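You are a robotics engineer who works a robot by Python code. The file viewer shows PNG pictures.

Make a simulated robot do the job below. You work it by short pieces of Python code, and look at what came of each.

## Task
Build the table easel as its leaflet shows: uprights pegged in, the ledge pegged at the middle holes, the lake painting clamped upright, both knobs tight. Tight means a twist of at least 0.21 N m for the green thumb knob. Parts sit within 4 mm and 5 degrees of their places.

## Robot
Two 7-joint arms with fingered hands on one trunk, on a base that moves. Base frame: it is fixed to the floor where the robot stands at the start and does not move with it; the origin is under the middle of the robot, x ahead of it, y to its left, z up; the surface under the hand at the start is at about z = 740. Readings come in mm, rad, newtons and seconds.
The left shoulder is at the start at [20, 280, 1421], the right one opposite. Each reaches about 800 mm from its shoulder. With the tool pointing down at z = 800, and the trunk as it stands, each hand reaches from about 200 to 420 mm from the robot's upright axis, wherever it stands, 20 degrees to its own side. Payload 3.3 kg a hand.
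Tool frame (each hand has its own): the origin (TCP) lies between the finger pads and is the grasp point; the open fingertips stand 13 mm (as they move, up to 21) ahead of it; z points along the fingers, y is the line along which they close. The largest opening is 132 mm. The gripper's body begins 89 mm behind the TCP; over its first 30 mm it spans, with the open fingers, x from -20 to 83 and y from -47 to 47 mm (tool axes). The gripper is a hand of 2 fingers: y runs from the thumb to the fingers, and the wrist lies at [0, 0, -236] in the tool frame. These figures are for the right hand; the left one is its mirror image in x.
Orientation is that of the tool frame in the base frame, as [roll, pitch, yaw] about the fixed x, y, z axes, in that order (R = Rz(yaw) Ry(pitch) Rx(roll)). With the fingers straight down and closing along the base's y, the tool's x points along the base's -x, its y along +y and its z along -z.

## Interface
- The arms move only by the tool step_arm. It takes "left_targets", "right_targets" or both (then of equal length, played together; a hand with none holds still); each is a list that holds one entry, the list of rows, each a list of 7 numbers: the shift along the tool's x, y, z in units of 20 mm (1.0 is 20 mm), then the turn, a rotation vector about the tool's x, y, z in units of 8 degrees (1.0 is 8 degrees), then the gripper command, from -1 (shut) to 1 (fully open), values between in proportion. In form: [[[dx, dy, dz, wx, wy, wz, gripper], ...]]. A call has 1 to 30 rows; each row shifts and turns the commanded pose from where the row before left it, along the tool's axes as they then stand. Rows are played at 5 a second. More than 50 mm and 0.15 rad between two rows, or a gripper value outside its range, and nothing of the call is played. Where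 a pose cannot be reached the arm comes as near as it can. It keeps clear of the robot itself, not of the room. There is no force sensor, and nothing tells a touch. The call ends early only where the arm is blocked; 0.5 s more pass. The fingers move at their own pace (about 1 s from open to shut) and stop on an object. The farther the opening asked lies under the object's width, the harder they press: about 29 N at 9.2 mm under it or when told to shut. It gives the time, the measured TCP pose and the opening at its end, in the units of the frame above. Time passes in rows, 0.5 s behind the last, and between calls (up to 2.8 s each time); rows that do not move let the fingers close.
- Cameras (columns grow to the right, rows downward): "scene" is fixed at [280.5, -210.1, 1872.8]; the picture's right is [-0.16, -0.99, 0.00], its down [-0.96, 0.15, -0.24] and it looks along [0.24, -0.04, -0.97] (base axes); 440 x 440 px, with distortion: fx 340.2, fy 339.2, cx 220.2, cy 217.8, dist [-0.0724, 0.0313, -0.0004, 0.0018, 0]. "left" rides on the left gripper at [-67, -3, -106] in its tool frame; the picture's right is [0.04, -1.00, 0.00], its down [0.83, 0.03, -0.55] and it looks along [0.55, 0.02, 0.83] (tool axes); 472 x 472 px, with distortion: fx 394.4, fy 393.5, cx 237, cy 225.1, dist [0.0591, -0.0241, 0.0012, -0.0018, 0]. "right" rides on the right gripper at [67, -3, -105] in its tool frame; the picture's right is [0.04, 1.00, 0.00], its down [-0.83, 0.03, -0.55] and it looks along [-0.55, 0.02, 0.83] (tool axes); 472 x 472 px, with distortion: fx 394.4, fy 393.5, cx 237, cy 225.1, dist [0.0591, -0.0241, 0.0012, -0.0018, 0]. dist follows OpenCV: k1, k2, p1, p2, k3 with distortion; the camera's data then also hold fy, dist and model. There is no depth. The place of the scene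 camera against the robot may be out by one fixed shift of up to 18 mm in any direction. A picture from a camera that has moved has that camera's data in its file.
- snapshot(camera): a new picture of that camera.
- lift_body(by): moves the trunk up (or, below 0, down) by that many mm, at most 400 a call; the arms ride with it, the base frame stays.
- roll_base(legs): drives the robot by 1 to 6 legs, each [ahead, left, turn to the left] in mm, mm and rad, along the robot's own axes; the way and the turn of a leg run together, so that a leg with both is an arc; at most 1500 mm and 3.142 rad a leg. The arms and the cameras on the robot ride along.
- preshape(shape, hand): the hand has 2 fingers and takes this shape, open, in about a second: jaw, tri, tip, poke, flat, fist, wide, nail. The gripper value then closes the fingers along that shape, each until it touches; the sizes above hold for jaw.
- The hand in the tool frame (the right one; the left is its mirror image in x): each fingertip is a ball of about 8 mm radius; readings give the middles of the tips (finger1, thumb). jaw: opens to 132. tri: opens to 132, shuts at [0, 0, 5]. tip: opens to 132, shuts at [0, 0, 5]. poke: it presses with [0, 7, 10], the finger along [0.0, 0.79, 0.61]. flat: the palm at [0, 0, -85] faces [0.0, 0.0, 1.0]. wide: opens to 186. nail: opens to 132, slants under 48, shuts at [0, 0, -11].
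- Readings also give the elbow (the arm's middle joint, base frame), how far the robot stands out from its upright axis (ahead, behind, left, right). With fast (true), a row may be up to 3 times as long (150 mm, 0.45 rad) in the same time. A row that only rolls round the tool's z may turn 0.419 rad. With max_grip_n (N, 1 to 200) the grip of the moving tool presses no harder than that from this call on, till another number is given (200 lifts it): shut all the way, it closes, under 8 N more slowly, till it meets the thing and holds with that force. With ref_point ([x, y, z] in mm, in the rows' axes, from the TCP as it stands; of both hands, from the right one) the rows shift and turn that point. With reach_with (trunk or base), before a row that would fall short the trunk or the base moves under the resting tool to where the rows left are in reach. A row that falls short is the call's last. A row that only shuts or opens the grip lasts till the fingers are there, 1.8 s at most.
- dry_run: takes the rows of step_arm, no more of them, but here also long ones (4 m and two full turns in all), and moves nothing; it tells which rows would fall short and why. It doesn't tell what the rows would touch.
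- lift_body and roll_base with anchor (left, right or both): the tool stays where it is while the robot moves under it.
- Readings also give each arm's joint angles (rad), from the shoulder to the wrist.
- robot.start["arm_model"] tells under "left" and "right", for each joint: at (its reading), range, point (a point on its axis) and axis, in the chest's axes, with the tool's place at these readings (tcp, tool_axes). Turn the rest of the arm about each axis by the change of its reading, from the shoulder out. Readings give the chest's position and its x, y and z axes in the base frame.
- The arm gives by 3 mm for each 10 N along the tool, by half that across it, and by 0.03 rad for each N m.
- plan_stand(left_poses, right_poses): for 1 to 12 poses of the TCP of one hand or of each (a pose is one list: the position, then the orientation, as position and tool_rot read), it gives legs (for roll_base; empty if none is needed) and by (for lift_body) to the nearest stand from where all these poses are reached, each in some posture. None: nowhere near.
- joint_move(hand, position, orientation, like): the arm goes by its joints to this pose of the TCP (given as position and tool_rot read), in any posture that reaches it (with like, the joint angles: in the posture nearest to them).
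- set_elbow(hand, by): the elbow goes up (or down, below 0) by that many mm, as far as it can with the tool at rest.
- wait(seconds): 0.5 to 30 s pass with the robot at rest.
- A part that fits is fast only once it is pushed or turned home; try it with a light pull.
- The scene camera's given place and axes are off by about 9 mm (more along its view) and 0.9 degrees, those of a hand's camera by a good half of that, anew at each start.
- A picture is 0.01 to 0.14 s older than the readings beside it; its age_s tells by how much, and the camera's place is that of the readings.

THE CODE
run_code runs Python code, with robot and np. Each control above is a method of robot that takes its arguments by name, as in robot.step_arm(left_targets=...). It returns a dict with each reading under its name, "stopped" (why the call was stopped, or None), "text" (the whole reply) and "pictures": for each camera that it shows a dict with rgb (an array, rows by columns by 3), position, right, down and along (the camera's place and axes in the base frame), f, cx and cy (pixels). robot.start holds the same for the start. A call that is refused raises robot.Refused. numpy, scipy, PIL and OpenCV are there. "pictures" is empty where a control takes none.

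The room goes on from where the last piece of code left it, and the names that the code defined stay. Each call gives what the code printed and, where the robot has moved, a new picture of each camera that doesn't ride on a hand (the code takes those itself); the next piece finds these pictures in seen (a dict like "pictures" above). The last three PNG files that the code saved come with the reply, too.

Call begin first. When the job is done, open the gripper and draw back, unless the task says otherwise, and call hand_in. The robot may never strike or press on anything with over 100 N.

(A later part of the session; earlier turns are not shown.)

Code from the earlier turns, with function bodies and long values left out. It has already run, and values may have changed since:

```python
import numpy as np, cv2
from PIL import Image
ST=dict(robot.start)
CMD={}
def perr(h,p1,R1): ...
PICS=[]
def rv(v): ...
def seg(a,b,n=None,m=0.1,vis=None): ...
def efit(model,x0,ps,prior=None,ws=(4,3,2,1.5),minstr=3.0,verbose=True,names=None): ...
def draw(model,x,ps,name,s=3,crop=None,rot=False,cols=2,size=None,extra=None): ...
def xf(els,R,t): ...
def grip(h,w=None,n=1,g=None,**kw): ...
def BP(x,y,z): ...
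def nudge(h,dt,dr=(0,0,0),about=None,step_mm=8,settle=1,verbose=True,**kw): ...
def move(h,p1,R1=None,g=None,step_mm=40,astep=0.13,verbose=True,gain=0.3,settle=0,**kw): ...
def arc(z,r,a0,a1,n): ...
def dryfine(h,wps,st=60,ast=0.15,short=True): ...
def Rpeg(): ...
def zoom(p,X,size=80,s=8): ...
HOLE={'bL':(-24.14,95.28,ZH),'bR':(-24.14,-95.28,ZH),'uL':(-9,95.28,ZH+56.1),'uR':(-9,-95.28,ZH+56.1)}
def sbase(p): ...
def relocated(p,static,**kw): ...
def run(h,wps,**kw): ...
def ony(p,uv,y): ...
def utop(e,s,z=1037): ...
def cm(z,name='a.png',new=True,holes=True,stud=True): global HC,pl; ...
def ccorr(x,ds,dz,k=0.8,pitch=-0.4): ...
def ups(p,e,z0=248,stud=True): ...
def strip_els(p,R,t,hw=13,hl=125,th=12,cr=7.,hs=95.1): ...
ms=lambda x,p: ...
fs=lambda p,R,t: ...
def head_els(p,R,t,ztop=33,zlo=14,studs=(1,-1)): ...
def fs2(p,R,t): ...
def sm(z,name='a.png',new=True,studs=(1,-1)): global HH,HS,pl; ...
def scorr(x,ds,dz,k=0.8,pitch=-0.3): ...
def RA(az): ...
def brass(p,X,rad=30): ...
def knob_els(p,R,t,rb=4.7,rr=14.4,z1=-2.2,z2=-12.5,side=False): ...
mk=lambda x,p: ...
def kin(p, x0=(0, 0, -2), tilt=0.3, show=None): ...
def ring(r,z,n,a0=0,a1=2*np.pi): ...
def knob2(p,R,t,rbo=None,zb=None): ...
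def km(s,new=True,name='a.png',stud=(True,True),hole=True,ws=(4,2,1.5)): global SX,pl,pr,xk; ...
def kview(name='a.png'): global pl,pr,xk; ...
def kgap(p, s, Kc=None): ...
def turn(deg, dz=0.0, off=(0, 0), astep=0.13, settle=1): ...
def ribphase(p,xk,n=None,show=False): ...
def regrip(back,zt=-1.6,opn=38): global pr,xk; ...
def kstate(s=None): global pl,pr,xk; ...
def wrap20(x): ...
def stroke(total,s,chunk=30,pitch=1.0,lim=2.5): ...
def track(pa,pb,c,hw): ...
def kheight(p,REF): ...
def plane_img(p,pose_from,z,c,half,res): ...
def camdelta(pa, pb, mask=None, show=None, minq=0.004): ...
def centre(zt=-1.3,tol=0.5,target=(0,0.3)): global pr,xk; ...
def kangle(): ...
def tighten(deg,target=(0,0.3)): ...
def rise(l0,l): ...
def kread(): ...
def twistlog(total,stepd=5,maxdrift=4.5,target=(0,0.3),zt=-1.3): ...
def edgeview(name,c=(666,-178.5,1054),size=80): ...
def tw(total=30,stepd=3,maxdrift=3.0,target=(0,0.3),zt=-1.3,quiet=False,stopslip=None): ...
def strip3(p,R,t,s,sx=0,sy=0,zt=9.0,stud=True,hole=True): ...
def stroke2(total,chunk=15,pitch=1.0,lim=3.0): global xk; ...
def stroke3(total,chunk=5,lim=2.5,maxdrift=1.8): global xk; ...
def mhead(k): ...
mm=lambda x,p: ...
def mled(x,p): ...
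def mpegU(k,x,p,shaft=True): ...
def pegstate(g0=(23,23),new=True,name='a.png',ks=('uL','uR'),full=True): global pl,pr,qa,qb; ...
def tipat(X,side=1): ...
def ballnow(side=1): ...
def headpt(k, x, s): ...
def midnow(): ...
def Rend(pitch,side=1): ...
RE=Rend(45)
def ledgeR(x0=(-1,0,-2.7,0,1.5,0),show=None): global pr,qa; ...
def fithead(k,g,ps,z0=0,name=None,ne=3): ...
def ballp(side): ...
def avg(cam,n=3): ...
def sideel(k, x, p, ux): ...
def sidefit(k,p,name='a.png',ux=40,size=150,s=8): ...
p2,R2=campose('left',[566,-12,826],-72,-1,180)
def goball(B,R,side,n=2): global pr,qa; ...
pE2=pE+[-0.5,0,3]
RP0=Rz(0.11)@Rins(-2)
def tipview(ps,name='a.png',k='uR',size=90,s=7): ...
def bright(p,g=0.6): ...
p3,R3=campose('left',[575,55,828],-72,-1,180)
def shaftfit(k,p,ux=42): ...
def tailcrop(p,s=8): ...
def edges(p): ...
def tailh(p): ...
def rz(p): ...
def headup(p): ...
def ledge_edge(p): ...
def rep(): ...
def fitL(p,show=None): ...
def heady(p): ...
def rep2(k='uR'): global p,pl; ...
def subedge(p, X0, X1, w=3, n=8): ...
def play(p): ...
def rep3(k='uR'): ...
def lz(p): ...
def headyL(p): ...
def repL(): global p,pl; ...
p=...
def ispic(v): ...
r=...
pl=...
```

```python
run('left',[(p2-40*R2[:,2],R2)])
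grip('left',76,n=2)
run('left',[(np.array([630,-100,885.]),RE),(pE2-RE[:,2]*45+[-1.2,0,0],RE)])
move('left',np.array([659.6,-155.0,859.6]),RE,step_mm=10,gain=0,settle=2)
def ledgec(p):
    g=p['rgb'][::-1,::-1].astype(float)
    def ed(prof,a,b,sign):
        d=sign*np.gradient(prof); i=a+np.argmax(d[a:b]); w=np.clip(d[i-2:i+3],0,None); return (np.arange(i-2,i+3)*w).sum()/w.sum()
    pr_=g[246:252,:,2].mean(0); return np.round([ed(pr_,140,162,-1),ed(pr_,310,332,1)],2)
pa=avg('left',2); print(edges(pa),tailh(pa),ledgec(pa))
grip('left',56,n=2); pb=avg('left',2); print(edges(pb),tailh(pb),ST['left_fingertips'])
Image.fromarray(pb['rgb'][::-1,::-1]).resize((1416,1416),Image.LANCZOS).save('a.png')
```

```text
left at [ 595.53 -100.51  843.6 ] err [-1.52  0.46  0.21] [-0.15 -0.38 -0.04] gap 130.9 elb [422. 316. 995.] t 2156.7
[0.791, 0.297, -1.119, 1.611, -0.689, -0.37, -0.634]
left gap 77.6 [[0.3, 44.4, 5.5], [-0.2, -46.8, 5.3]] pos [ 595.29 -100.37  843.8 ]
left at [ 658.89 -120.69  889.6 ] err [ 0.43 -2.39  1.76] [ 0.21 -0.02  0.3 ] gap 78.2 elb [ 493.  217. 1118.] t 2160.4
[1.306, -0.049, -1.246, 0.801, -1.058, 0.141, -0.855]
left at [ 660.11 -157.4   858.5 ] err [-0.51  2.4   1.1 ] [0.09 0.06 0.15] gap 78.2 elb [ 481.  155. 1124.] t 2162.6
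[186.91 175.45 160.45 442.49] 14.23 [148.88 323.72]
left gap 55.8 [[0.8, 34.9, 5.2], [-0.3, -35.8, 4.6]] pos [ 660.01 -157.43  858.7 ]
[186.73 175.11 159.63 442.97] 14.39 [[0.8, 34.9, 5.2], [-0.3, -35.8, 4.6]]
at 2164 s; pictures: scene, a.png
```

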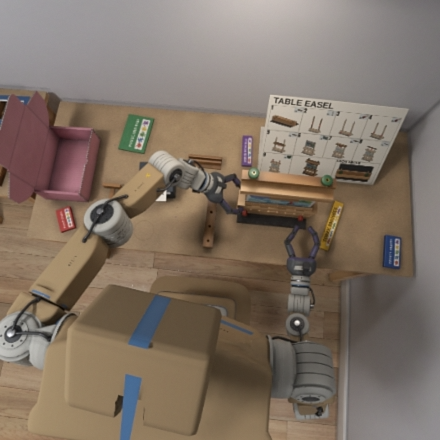

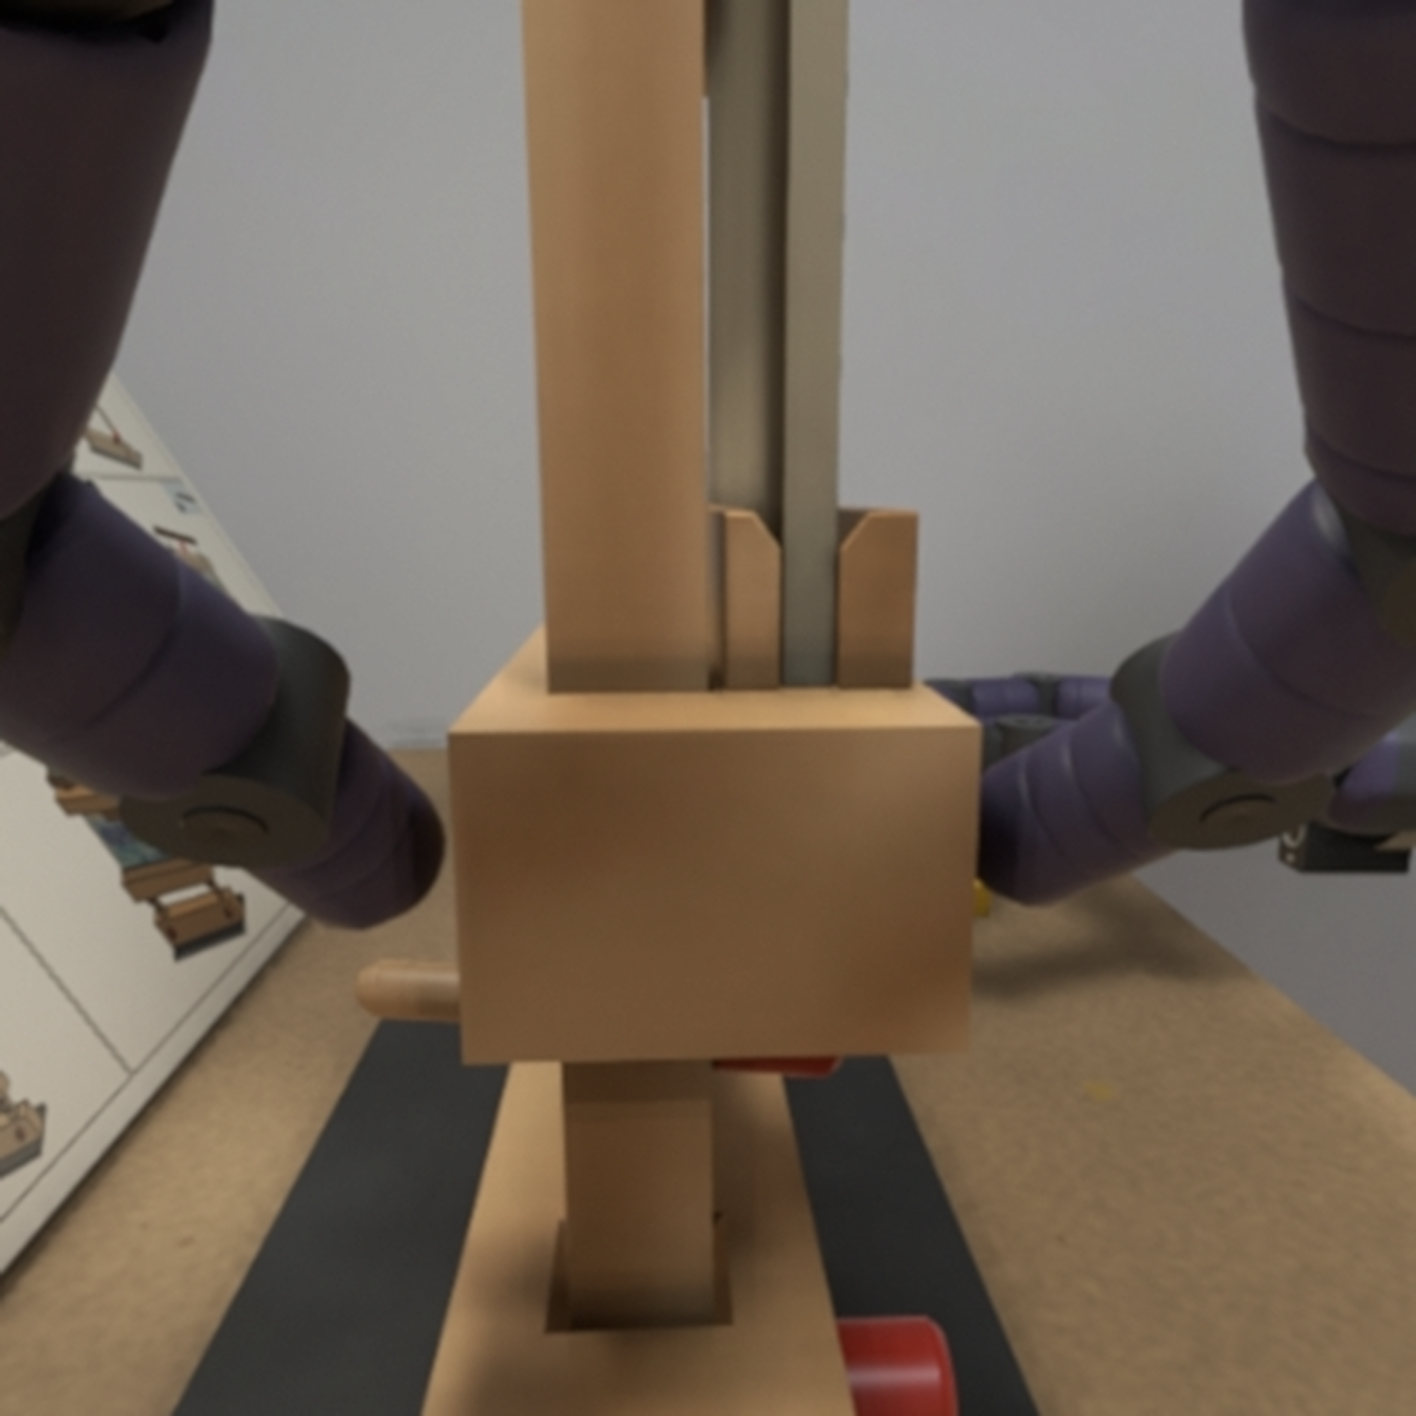

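```python
for i in range(4):
    nudge('left',[-0.5,0,0],verbose=False); pb=avg('left',2); print(edges(pb))
    if edges(pb)[0]<185.0: break
grip('left',g=-1,n=4,max_grip_n=12); pp=avg('left',2); e0=edges(pp); t0=tailh(pp); print(e0,t0)
for i in range(10):
    nudge('left',[-0.05,0,0.4],verbose=False); pp=avg('left',2); print(perr('left',*CMD['left'])[0],edges(pp),tailh(pp))
    if tailh(pp)<8.3: break
Image.fromarray(tailcrop(pp)).save('a.png')
```

```text
[184.54 173.67 156.34 442.17]
left gap 46.0 [[-0.2, 30.0, 5.0], [0.3, -32.2, 4.0]] pos [ 660.07 -156.07  860.1 ]
[184.67 173.5  157.42 442.99] 12.78
[-1.02  1.07 -0.1 ] [184.66 173.67 157.26 442.98] 12.85
[-1.07  1.07  0.3 ] [184.64 173.32 156.45 442.99] 12.87
[-0.31  2.31  1.2 ] [184.83 174.   157.09 444.02] 12.6
[0.21 1.74 0.8 ] [183.54 172.   156.9  444.35] 12.59
[0.09 1.62 1.  ] [183.66 172.45 156.06 444.72] 11.12
[0.04 1.62 1.4 ] [183.74 172.   156.8  444.87] 10.22
[-1.32  1.48  0.8 ] [183.83 172.4  156.14 447.7 ] 5.59
at 2170 s; pictures: scene, a.png
```

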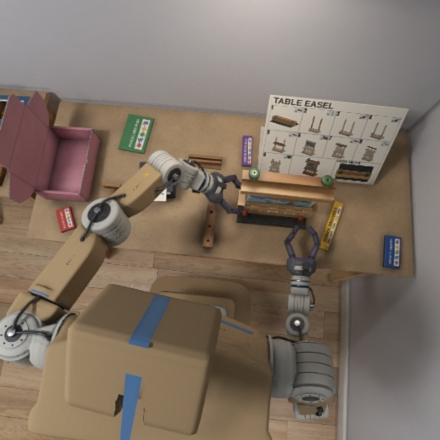

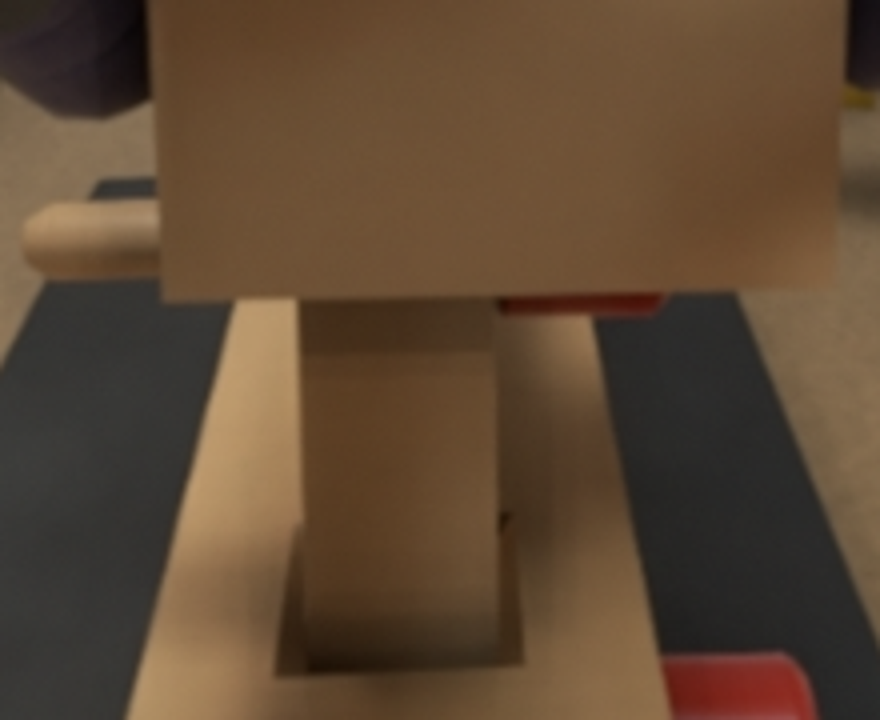

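```python
for i in range(14):
    nudge('left',[0,-0.1,-0.3],verbose=False); pp=avg('left',2); e=edges(pp); print(perr('left',*CMD['left'])[0],e,tailh(pp))
    if tailh(pp)>6.8: break
grip('left',g=-1,n=2,max_grip_n=7); pp=avg('left',2); print(edges(pp),tailh(pp))
grip('left',g=-1,n=2,max_grip_n=3); pp=avg('left',2); print(edges(pp),tailh(pp))
grip('left',76,n=3); pp=avg('left',2); print(edges(pp),tailh(pp))
run('left',[(pE2-RE[:,2]*45+[-1.2,0,0],RE),(np.array([630,-100,885.]),RE),(p2-40*R2[:,2],R2)])
grip('left',g=1,n=2)
run('left',[(p2+[6,20,0],R2)],step_mm=15)
for i in range(2):
    pl=avg('left',4); fitL(pl,'a.png'); shaftfit('uL',pl); sidefit('uR',pl,'b.png',ux=42); print(play(pl))
    if i<1: robot.wait(seconds=20)
```

```text
[-1.39  1.26  0.4 ] [183.98 169.06 158.48 447.73] 5.34
[-1.21  0.48  0.2 ] [184.18 170.06 156.42 445.43] 5.8
[-1.53  0.81 -0.3 ] [184.82 172.31 157.04 446.76] 5.54
[-1.46  0.83  1.9 ] [185.   169.44 157.55 446.68] 6.43
[-0.9   0.57  2.  ] [183.89 169.33 155.96 445.15] 9.8
left gap 45.7 [[-0.1, 29.7, 4.8], [0.3, -31.7, 4.8]] pos [ 659.07 -156.23  860.6 ]
[183.7  169.73 157.5  445.13] 10.57
left gap 46.6 [[-0.2, 30.6, 4.5], [-0.4, -33.0, 4.9]] pos [ 658.85 -156.18  860.8 ]
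[183.02 171.57 157.52 445.39] 10.43
left gap 77.1 [[-0.1, 46.0, 5.9], [1.0, -45.5, 4.4]] pos [ 658.69 -156.33  861.1 ]
[182.09 169.5  153.72 446.7 ] 12.86
left at [ 593.37 -100.56  843.7 ] err [0.64 0.52 0.11] [-0.09 -0.08  0.1 ] gap 77.2 elb [420. 320. 995.] t 2178.9
[0.784, 0.297, -1.117, 1.614, -0.682, -0.374, -0.646]
left gap 131.7 [[-0.4, 74.5, 5.0], [-0.5, -74.8, 5.0]] pos [ 593.25 -100.49  843.9 ]
left at [ 610.31 -111.81  821.2 ] err [-0.11  0.43 -0.07] [-0.02  0.06  0.02] gap 131.7 elb [419. 299. 991.] t 2181.1
[0.791, 0.232, -1.141, 1.447, -0.63, -0.298, -0.735]
uL dx -0.77 lean -1.20 | gap -0.22 dz -0.53 tilt -4.09
uL upright dx -0.97 lean -1.67 | gap -1.61 dz -0.79 tilt -4.66
uR cam shift [ 1.44  1.27 -0.31] upright dx -1.10 lean -1.28 | gap 0.91 dz -0.18 tilt -4.51 yaw -0.90
[-0.7   0.43  0.75  0.51  0.19  0.19]
uL dx -0.81 lean -1.06 | gap -0.30 dz -0.61 tilt -4.15
uL upright dx -0.86 lean -1.16 | gap -1.62 dz -0.79 tilt -4.54
uR cam shift [ 1.5   1.37 -0.27] upright dx -1.24 lean -1.12 | gap 0.73 dz -0.19 tilt -4.53 yaw -0.95
[-0.61  0.15  0.71  0.67  0.15  0.11]
at 2201 s; pictures: scene, a.png, b.png
```

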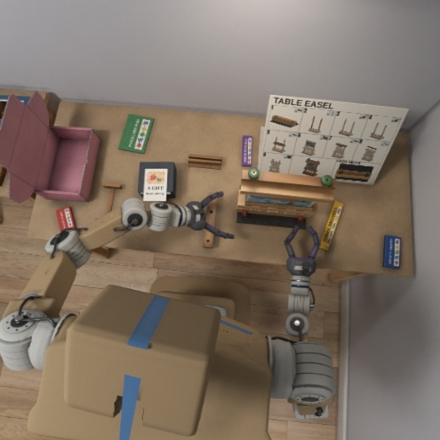

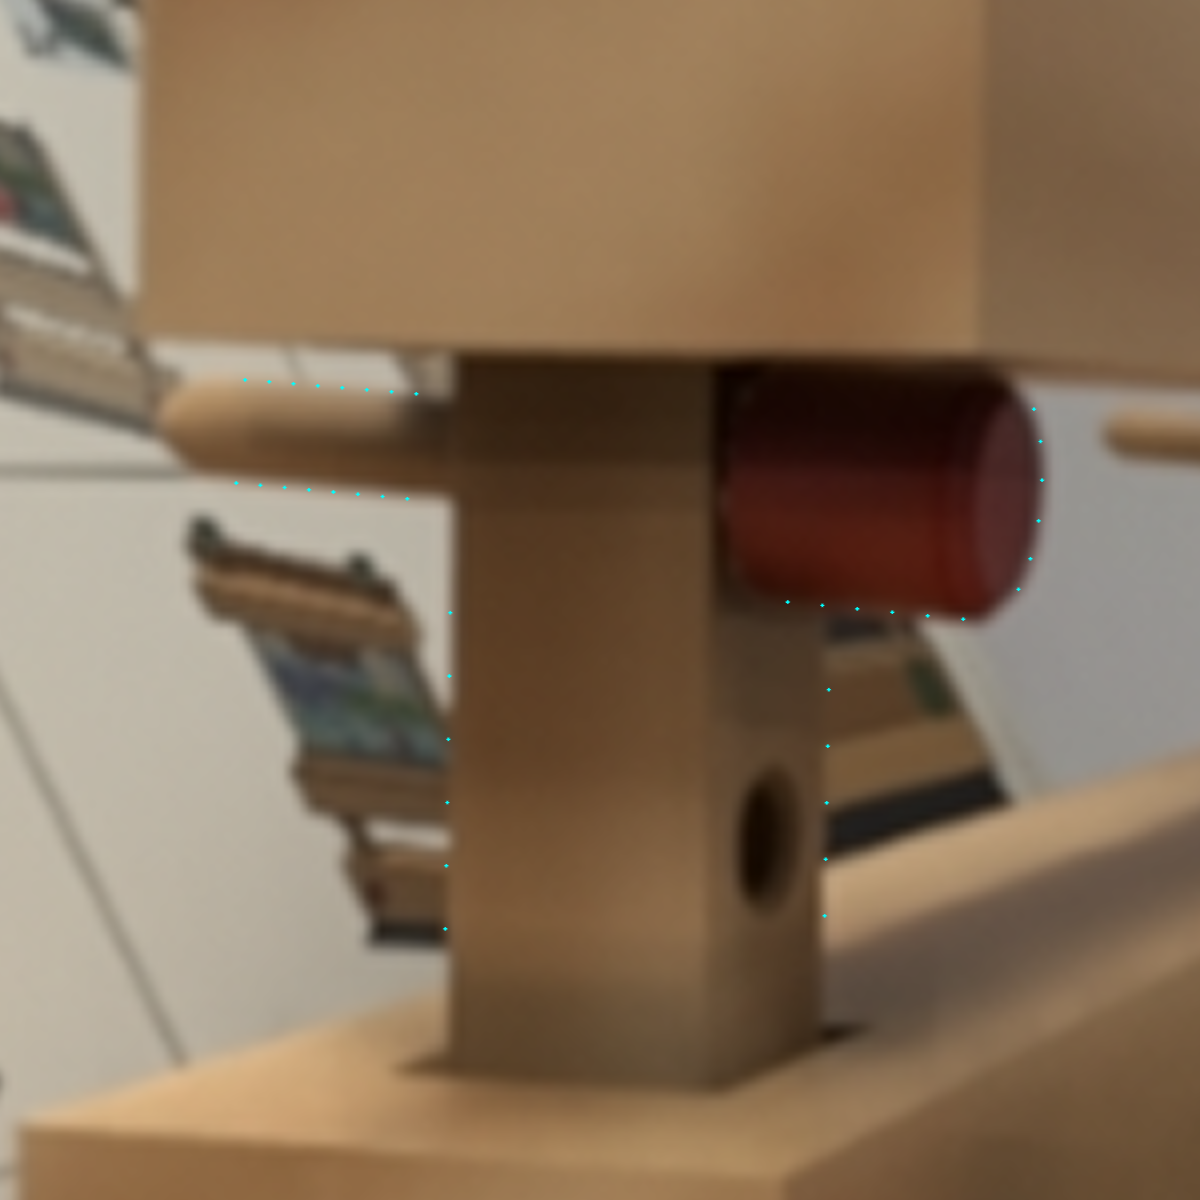

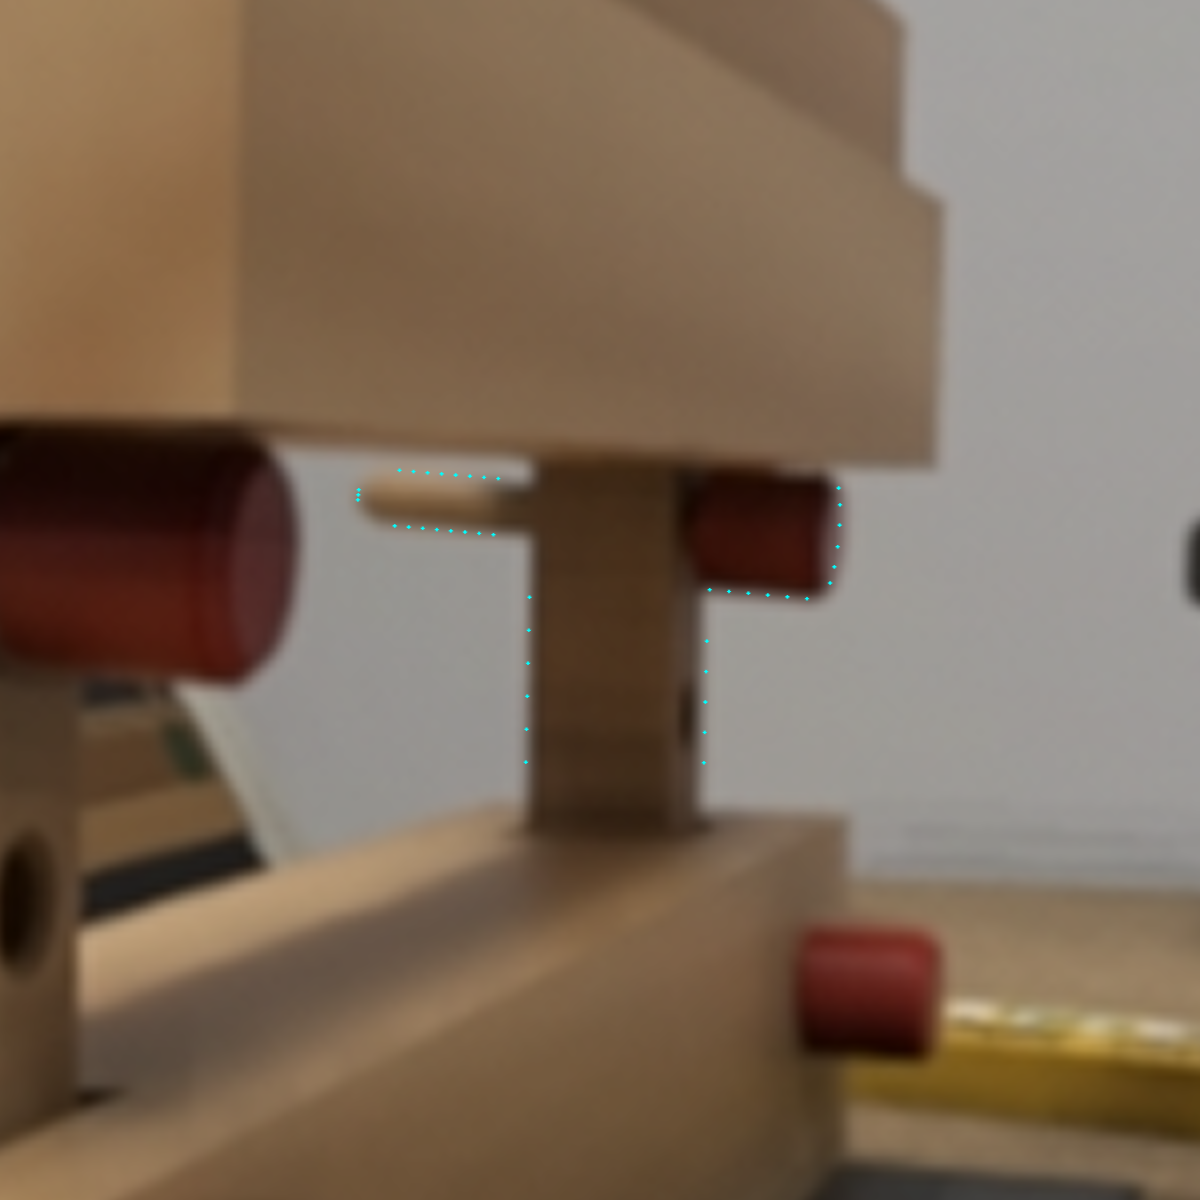

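```python
def basepitch(p,show=None):
    q=relocated(p,sbase); c=BP(0,0,790)
    def m(x,p):
        R=rv(np.radians(x[3:6])); return xf(xf(sbase(p),np.eye(3),-c),R,c+x[:3])
    x=efit(m,np.zeros(6),[q],prior=[3,3,3,1,1,1],ws=(3,2,1.5),verbose=True)
    if show: draw(m,x,[q],show,s=3,cols=1,rot=True)
    return x
x=basepitch(pl,'a.png')
r=sidefit('uR',pl,None,ux=42); l=fitL(pl)
print('relative to base: L %.2f R %.2f'%(l[4]-x[4],r[4]-x[4]))
```

```text
fit n 112 med px 0.11 
 x [-0.    0.04  0.01  0.01 -0.04  0.02] 
 sd [0.11 0.23 0.07 0.03 0.09 0.04]
uR cam shift [ 1.5   1.37 -0.27] upright dx -1.24 lean -1.12 | gap 0.73 dz -0.19 tilt -4.53 yaw -0.95
uL dx -0.81 lean -1.06 | gap -0.30 dz -0.61 tilt -4.15
relative to base: L -4.11 R -4.49
at 2201 s; pictures: a.png
```

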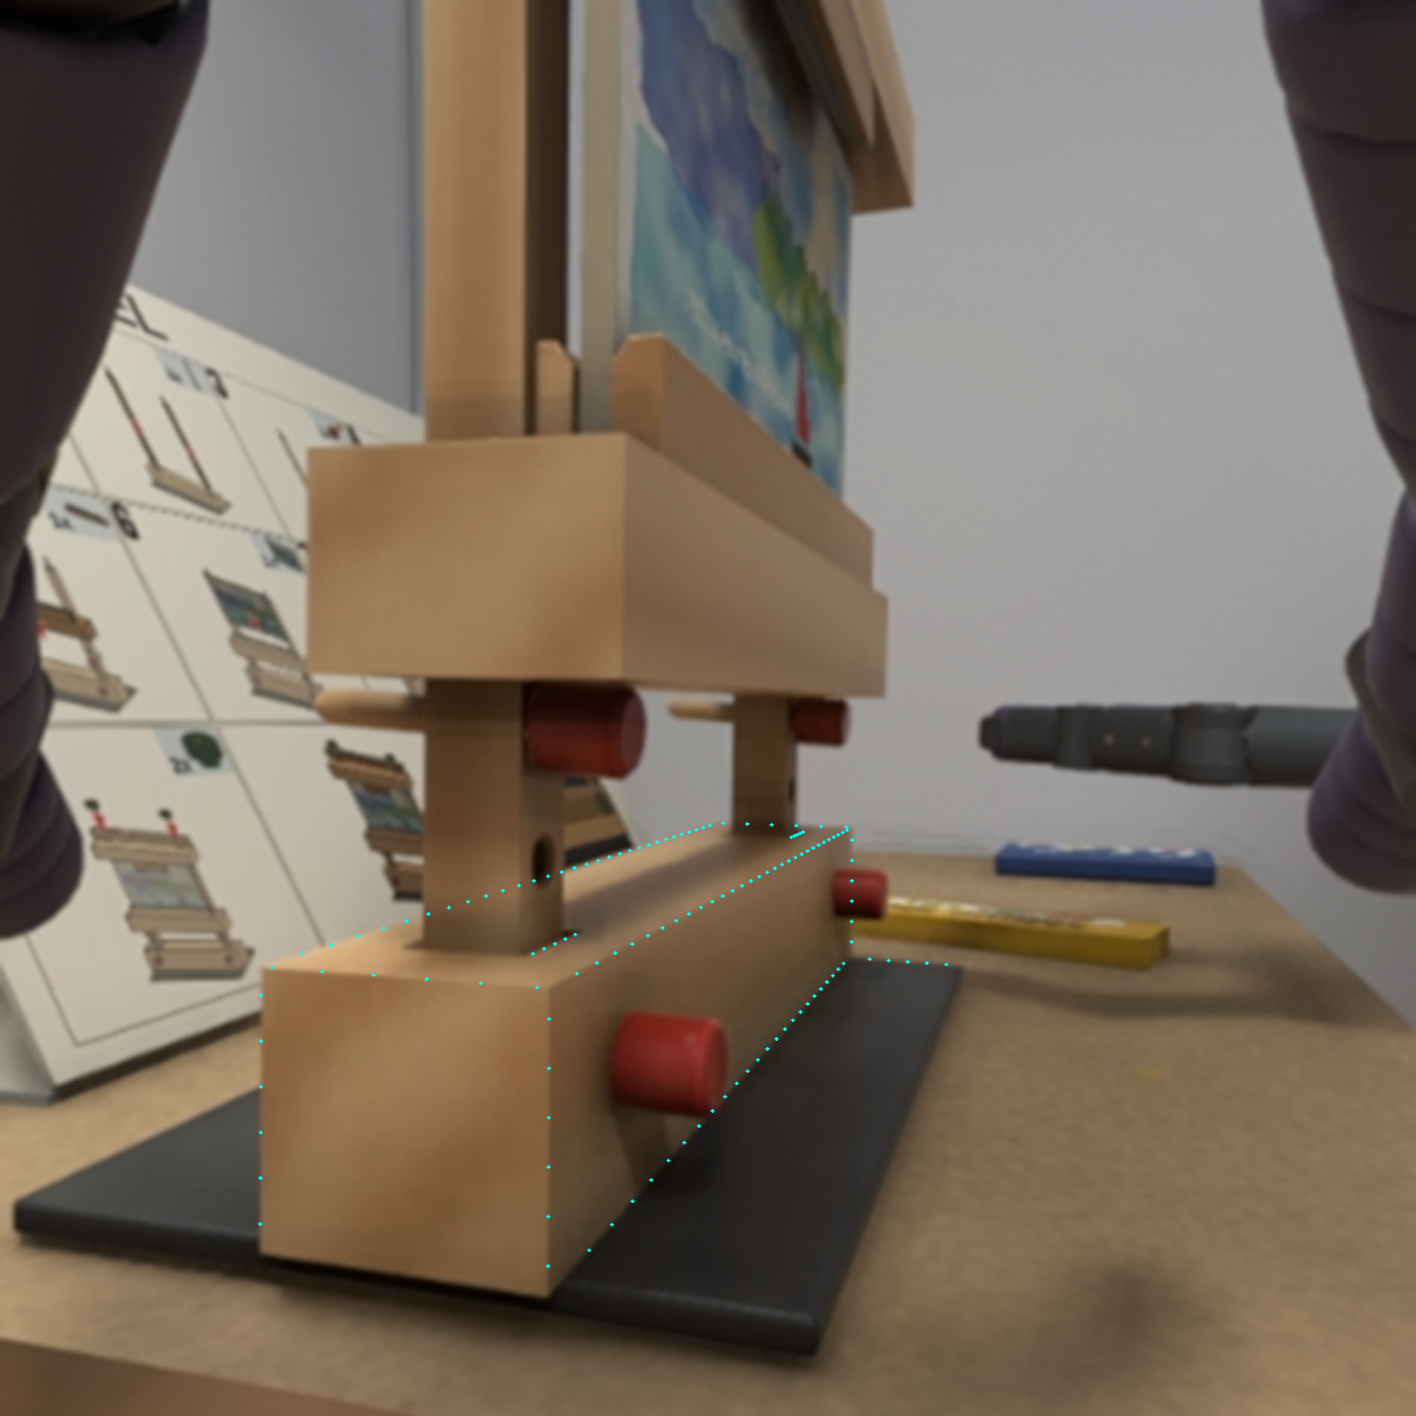

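```python
run('left',[(p3+[0,10,25],R3),(np.array([590,-30,880.]),R3)],step_mm=25)
move('right',np.array([600,-367.0,826]),RP0,step_mm=10,settle=1,gain=0)
pR=avg('right',3)
run('right',[(np.array([590,-367,826.]),RP0),(np.array([590,-176.5,826.]),RP0),(np.array([600,-176.5,826.]),RP0)],step_mm=30)
pL=avg('right',3)
run('right',[(np.array([570,-200,830.]),RP0),(np.array([560,-272,840.]),RP0)],step_mm=30)
Image.fromarray(np.hstack([zoom(pL,BP(-25,HOLE['uL'][1],805),200,4),zoom(pR,BP(-25,HOLE['uR'][1],805),200,4)])).save('a.png')
def headfit(k,p):
    q=relocated(p,sbase); y=HOLE[k][1]
    def m(x,p):
        c=BP(-26.5,y+x[0],828.6+x[1]); a=np.linspace(np.pi*0.95,np.pi*2.05,16)
        return xf([arc(0,7.4,np.pi*0.55,np.pi*1.45,14)],Rpeg(),c)
    return q
for k,p_ in (('uL',pL),('uR',pR)):
    q=relocated(p_,sbase); print(k,q['position']-p_['position'])
print(Rpeg())
print(PICS[980]['tcp'],PICS[980]['position'])
Image.fromarray(PICS[982]['rgb'][::-1,::-1]).resize((944,944),Image.LANCZOS).save('b.png')
```

```text
left at [588.8 -30.4 881.3] err [ 1.2  0.4 -1.3] [-0.04  0.12 -0.02] gap 131.7 elb [ 410.  379. 1015.] t 2203.7
[0.808, 0.517, -1.026, 1.847, -0.81, -0.312, -0.504]
right at [ 599.77 -369.04  826.1 ] err [ 0.23  2.04 -0.1 ] [ 0.07  0.11 -0.04] gap 26.5 elb [ 118. -380.  927.] t 2204.6
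right at [ 600.03 -176.27  827.2 ] err [-0.03 -0.23 -1.2 ] [ 0.11  0.22 -0.04] gap 26.5 elb [ 130. -262.  917.] t 2208.5
[-0.365, -0.108, -0.408, 1.635, 0.347, 0.367, 1.426]
right at [ 560.27 -273.56  839.3 ] err [-0.27  1.56  0.7 ] [ 0.08  0.05 -0.22] gap 26.5 elb [  81. -331.  935.] t 2210.4
[-0.543, 0.11, -0.262, 1.864, 0.29, 0.325, 1.6]
uL [ 2.23 -0.22  0.23]
uR [1.3  0.74 0.68]
[[ 0.  0.  1.]
 [ 0. -1.  0.]
 [ 1.  0. -0.]]
(array([615.97, -80.01, 997.5 ]), array([[ 0.23, -0.93,  0.28],
       [-0.53, -0.36, -0.76],
       [ 0.81,  0.03, -0.58]])) [ 575.51   36.73 1010.69]
at 2210 s; pictures: scene, a.png, b.png
```

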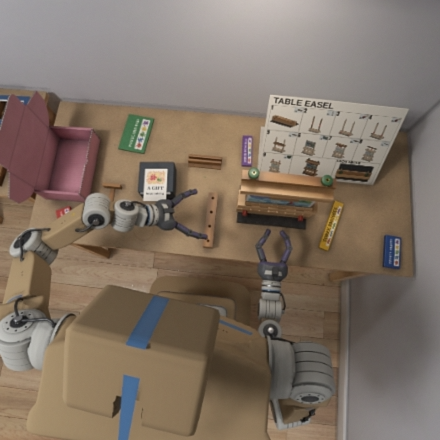

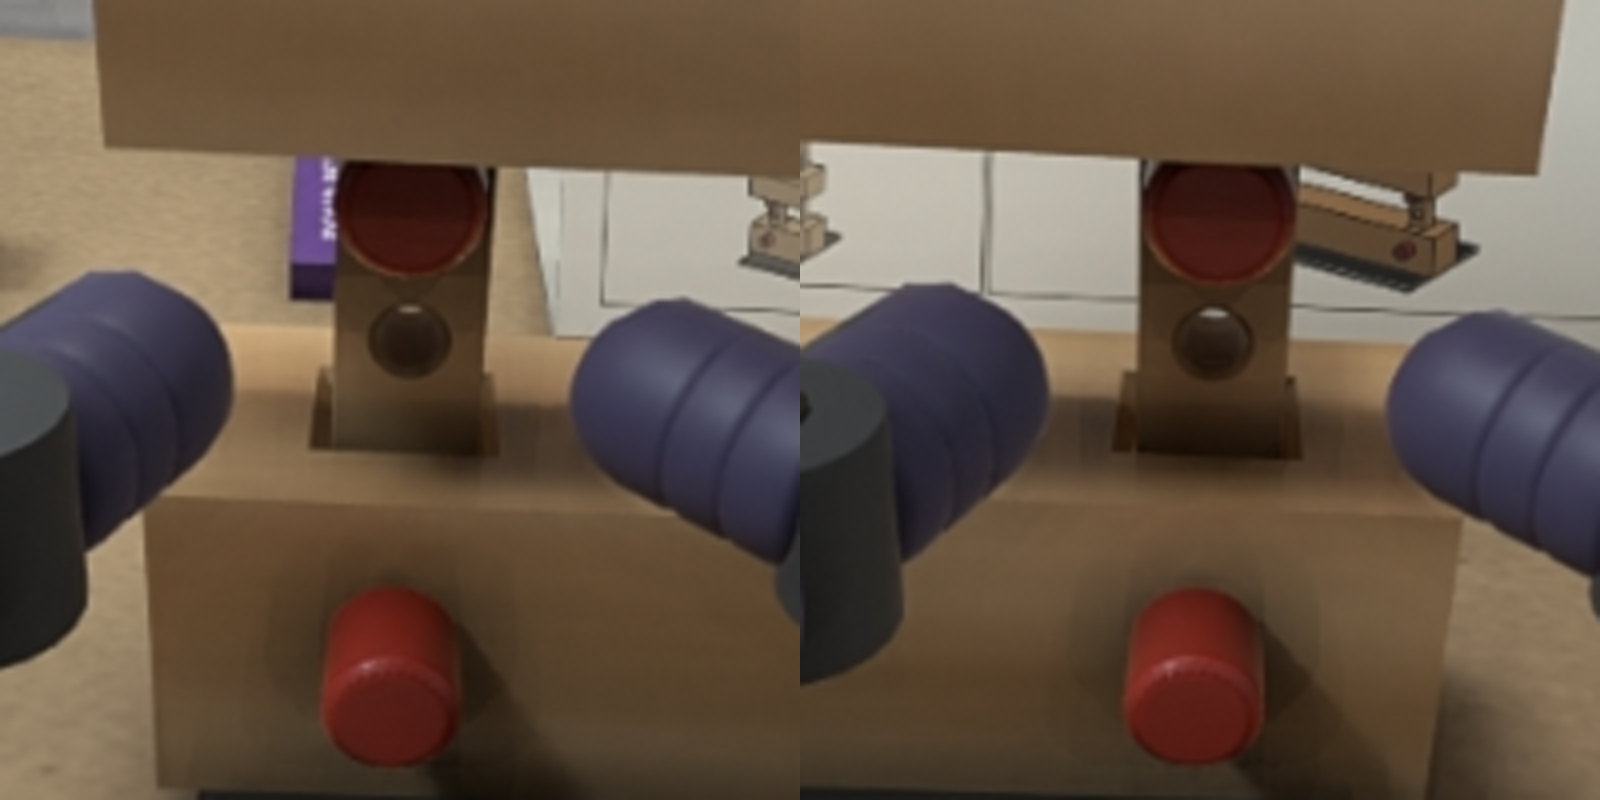

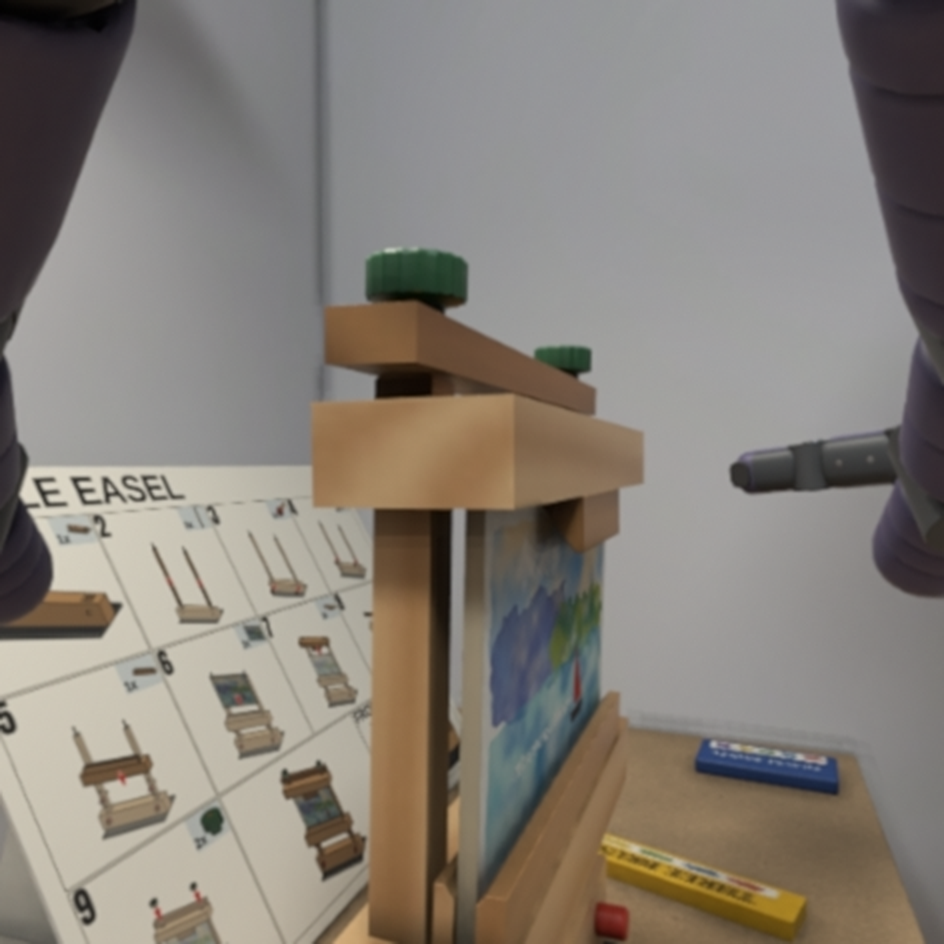

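```python
def frontfit(k,p,name=None,xh=-26.3):
    q=relocated(p,sbase); y=HOLE[k][1]
    def m(x,p):
        H=xf([arc(1.0,7.85,np.radians(70),np.radians(290),22)],Rpeg(),BP(xh,y+x[0],828.6+x[1]))
        U=[seg(BP(-9.6,y+x[2]+s*x[3],800),BP(-9.6,y+x[2]+s*x[3],815),8) for s in (1,-1)]
        Ho=xf([arc(0,4.9,0,2*np.pi*0.95,20)],Rpeg(),BP(-9.6,y+x[4],807.5+x[5]))
        return H+U+Ho
    x=efit(m,[0,0,0,9,0,0],[q],prior=[2,2,2,1,2,3],ws=(3,2,1.5),verbose=False,minstr=1.5)
    print(k,'head dy %.2f dz %.2f | upright dy %.2f halfw %.2f | hole dy %.2f dz %.2f'%tuple(x),' yaw(head-upright) %.1f'%np.degrees((x[0]-x[2])/17))
    if name: draw(m,x,[q],name,s=10,cols=1,crop=BP(-18,y,818),size=90)
    return x
frontfit('uL',pL,'a.png',xh=-25.9); frontfit('uR',pR,'b.png',xh=-27)
```

```text
uL head dy -0.21 dz 0.43 | upright dy -0.18 halfw 8.91 | hole dy -0.16 dz -1.18  yaw(head-upright) -0.1
uR head dy -0.05 dz 0.45 | upright dy -0.20 halfw 8.94 | hole dy -0.20 dz -1.04  yaw(head-upright) 0.5
at 2210 s; pictures: a.png, b.png
```

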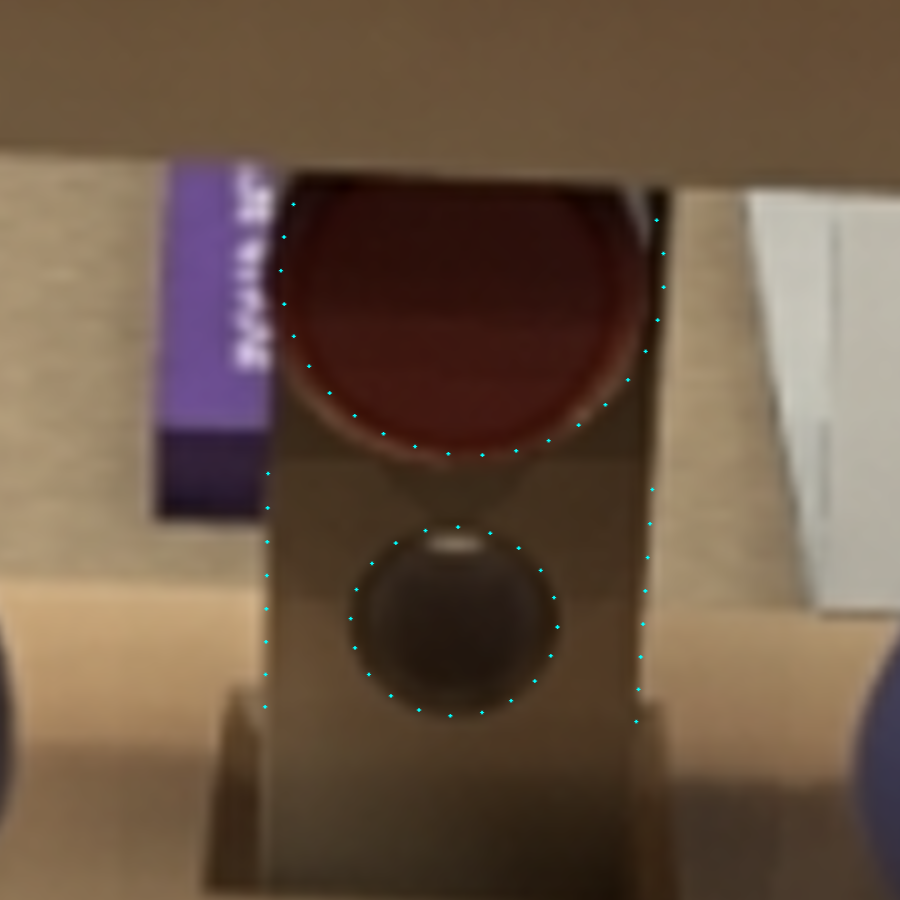

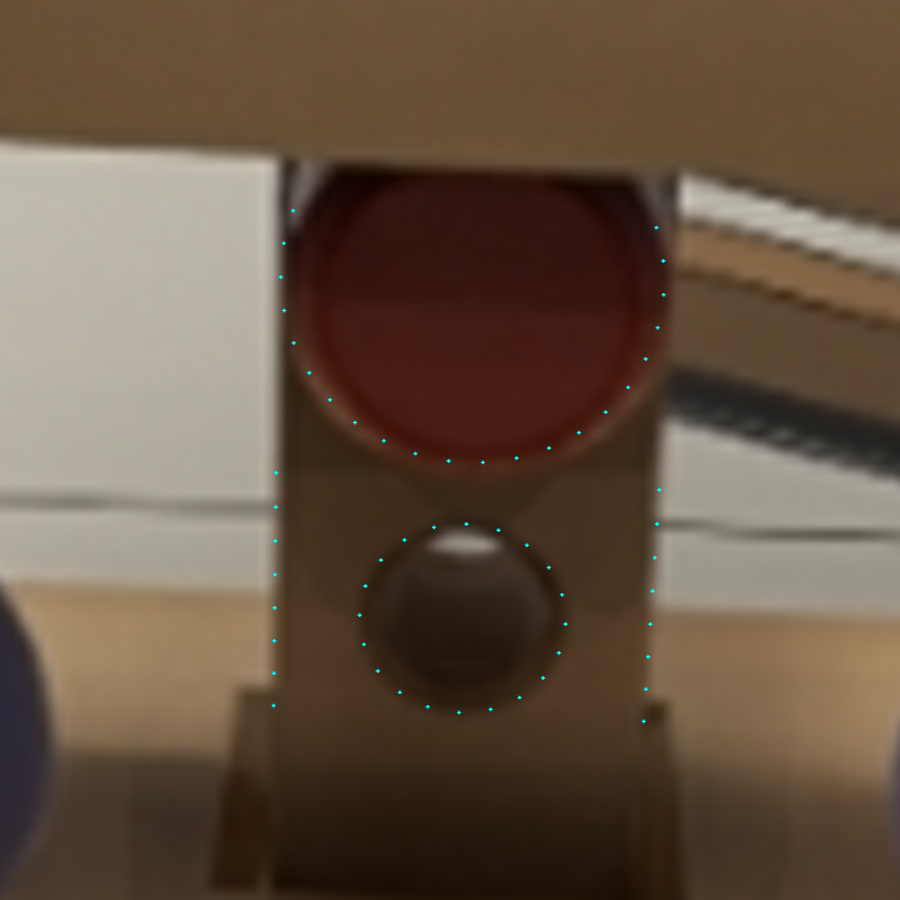

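```python
pk,Rk=PICS[982]['tcp']
print(dryfine('left',[(np.array([600,-40,990.]),Rk),(pk,Rk)]))
run('left',[(np.array([600,-40,990.]),Rk)],step_mm=25)
move('left',pk,Rk,step_mm=15,settle=1,gain=0.6); move('left',pk,Rk,settle=1,gain=0.6)
pn=avg('left',4)
old=dict(PICS[982]); 
c=np.array([660,-200,1035.])
Image.fromarray(np.hstack([zoom(q,c,210,4)[::-1,::-1] for q in (old,pn)])).save('a.png')
Image.fromarray(np.vstack([np.hstack([zoom(q,np.array(cc),70,10)[::-1,::-1] for q in (old,pn)]) for cc in ([666,-177,1060.],[667,-367,1060.])])).save('b.png')
```

```text
[2, 3] every row is in reach
left at [600.85 -41.18 991.  ] err [-0.85  1.18 -1.  ] [0.04 0.05 0.18] gap 131.7 elb [ 463.  364. 1076.] t 2211.9
[1.094, 0.457, -0.942, 1.965, -1.096, -0.326, -0.07]
left at [615.88 -80.03 997.8 ] err [ 0.1   0.03 -0.3 ] [ 0.11 -0.1  -0.27] gap 131.7 elb [ 474.  325. 1084.] t 2213.1
left at [616.07 -79.98 997.5 ] err [-0.1  -0.03  0.  ] [ 0.21 -0.05  0.3 ] gap 131.7 elb [ 478.  325. 1086.] t 2213.7
at 2214 s; pictures: scene, a.png, b.png
```

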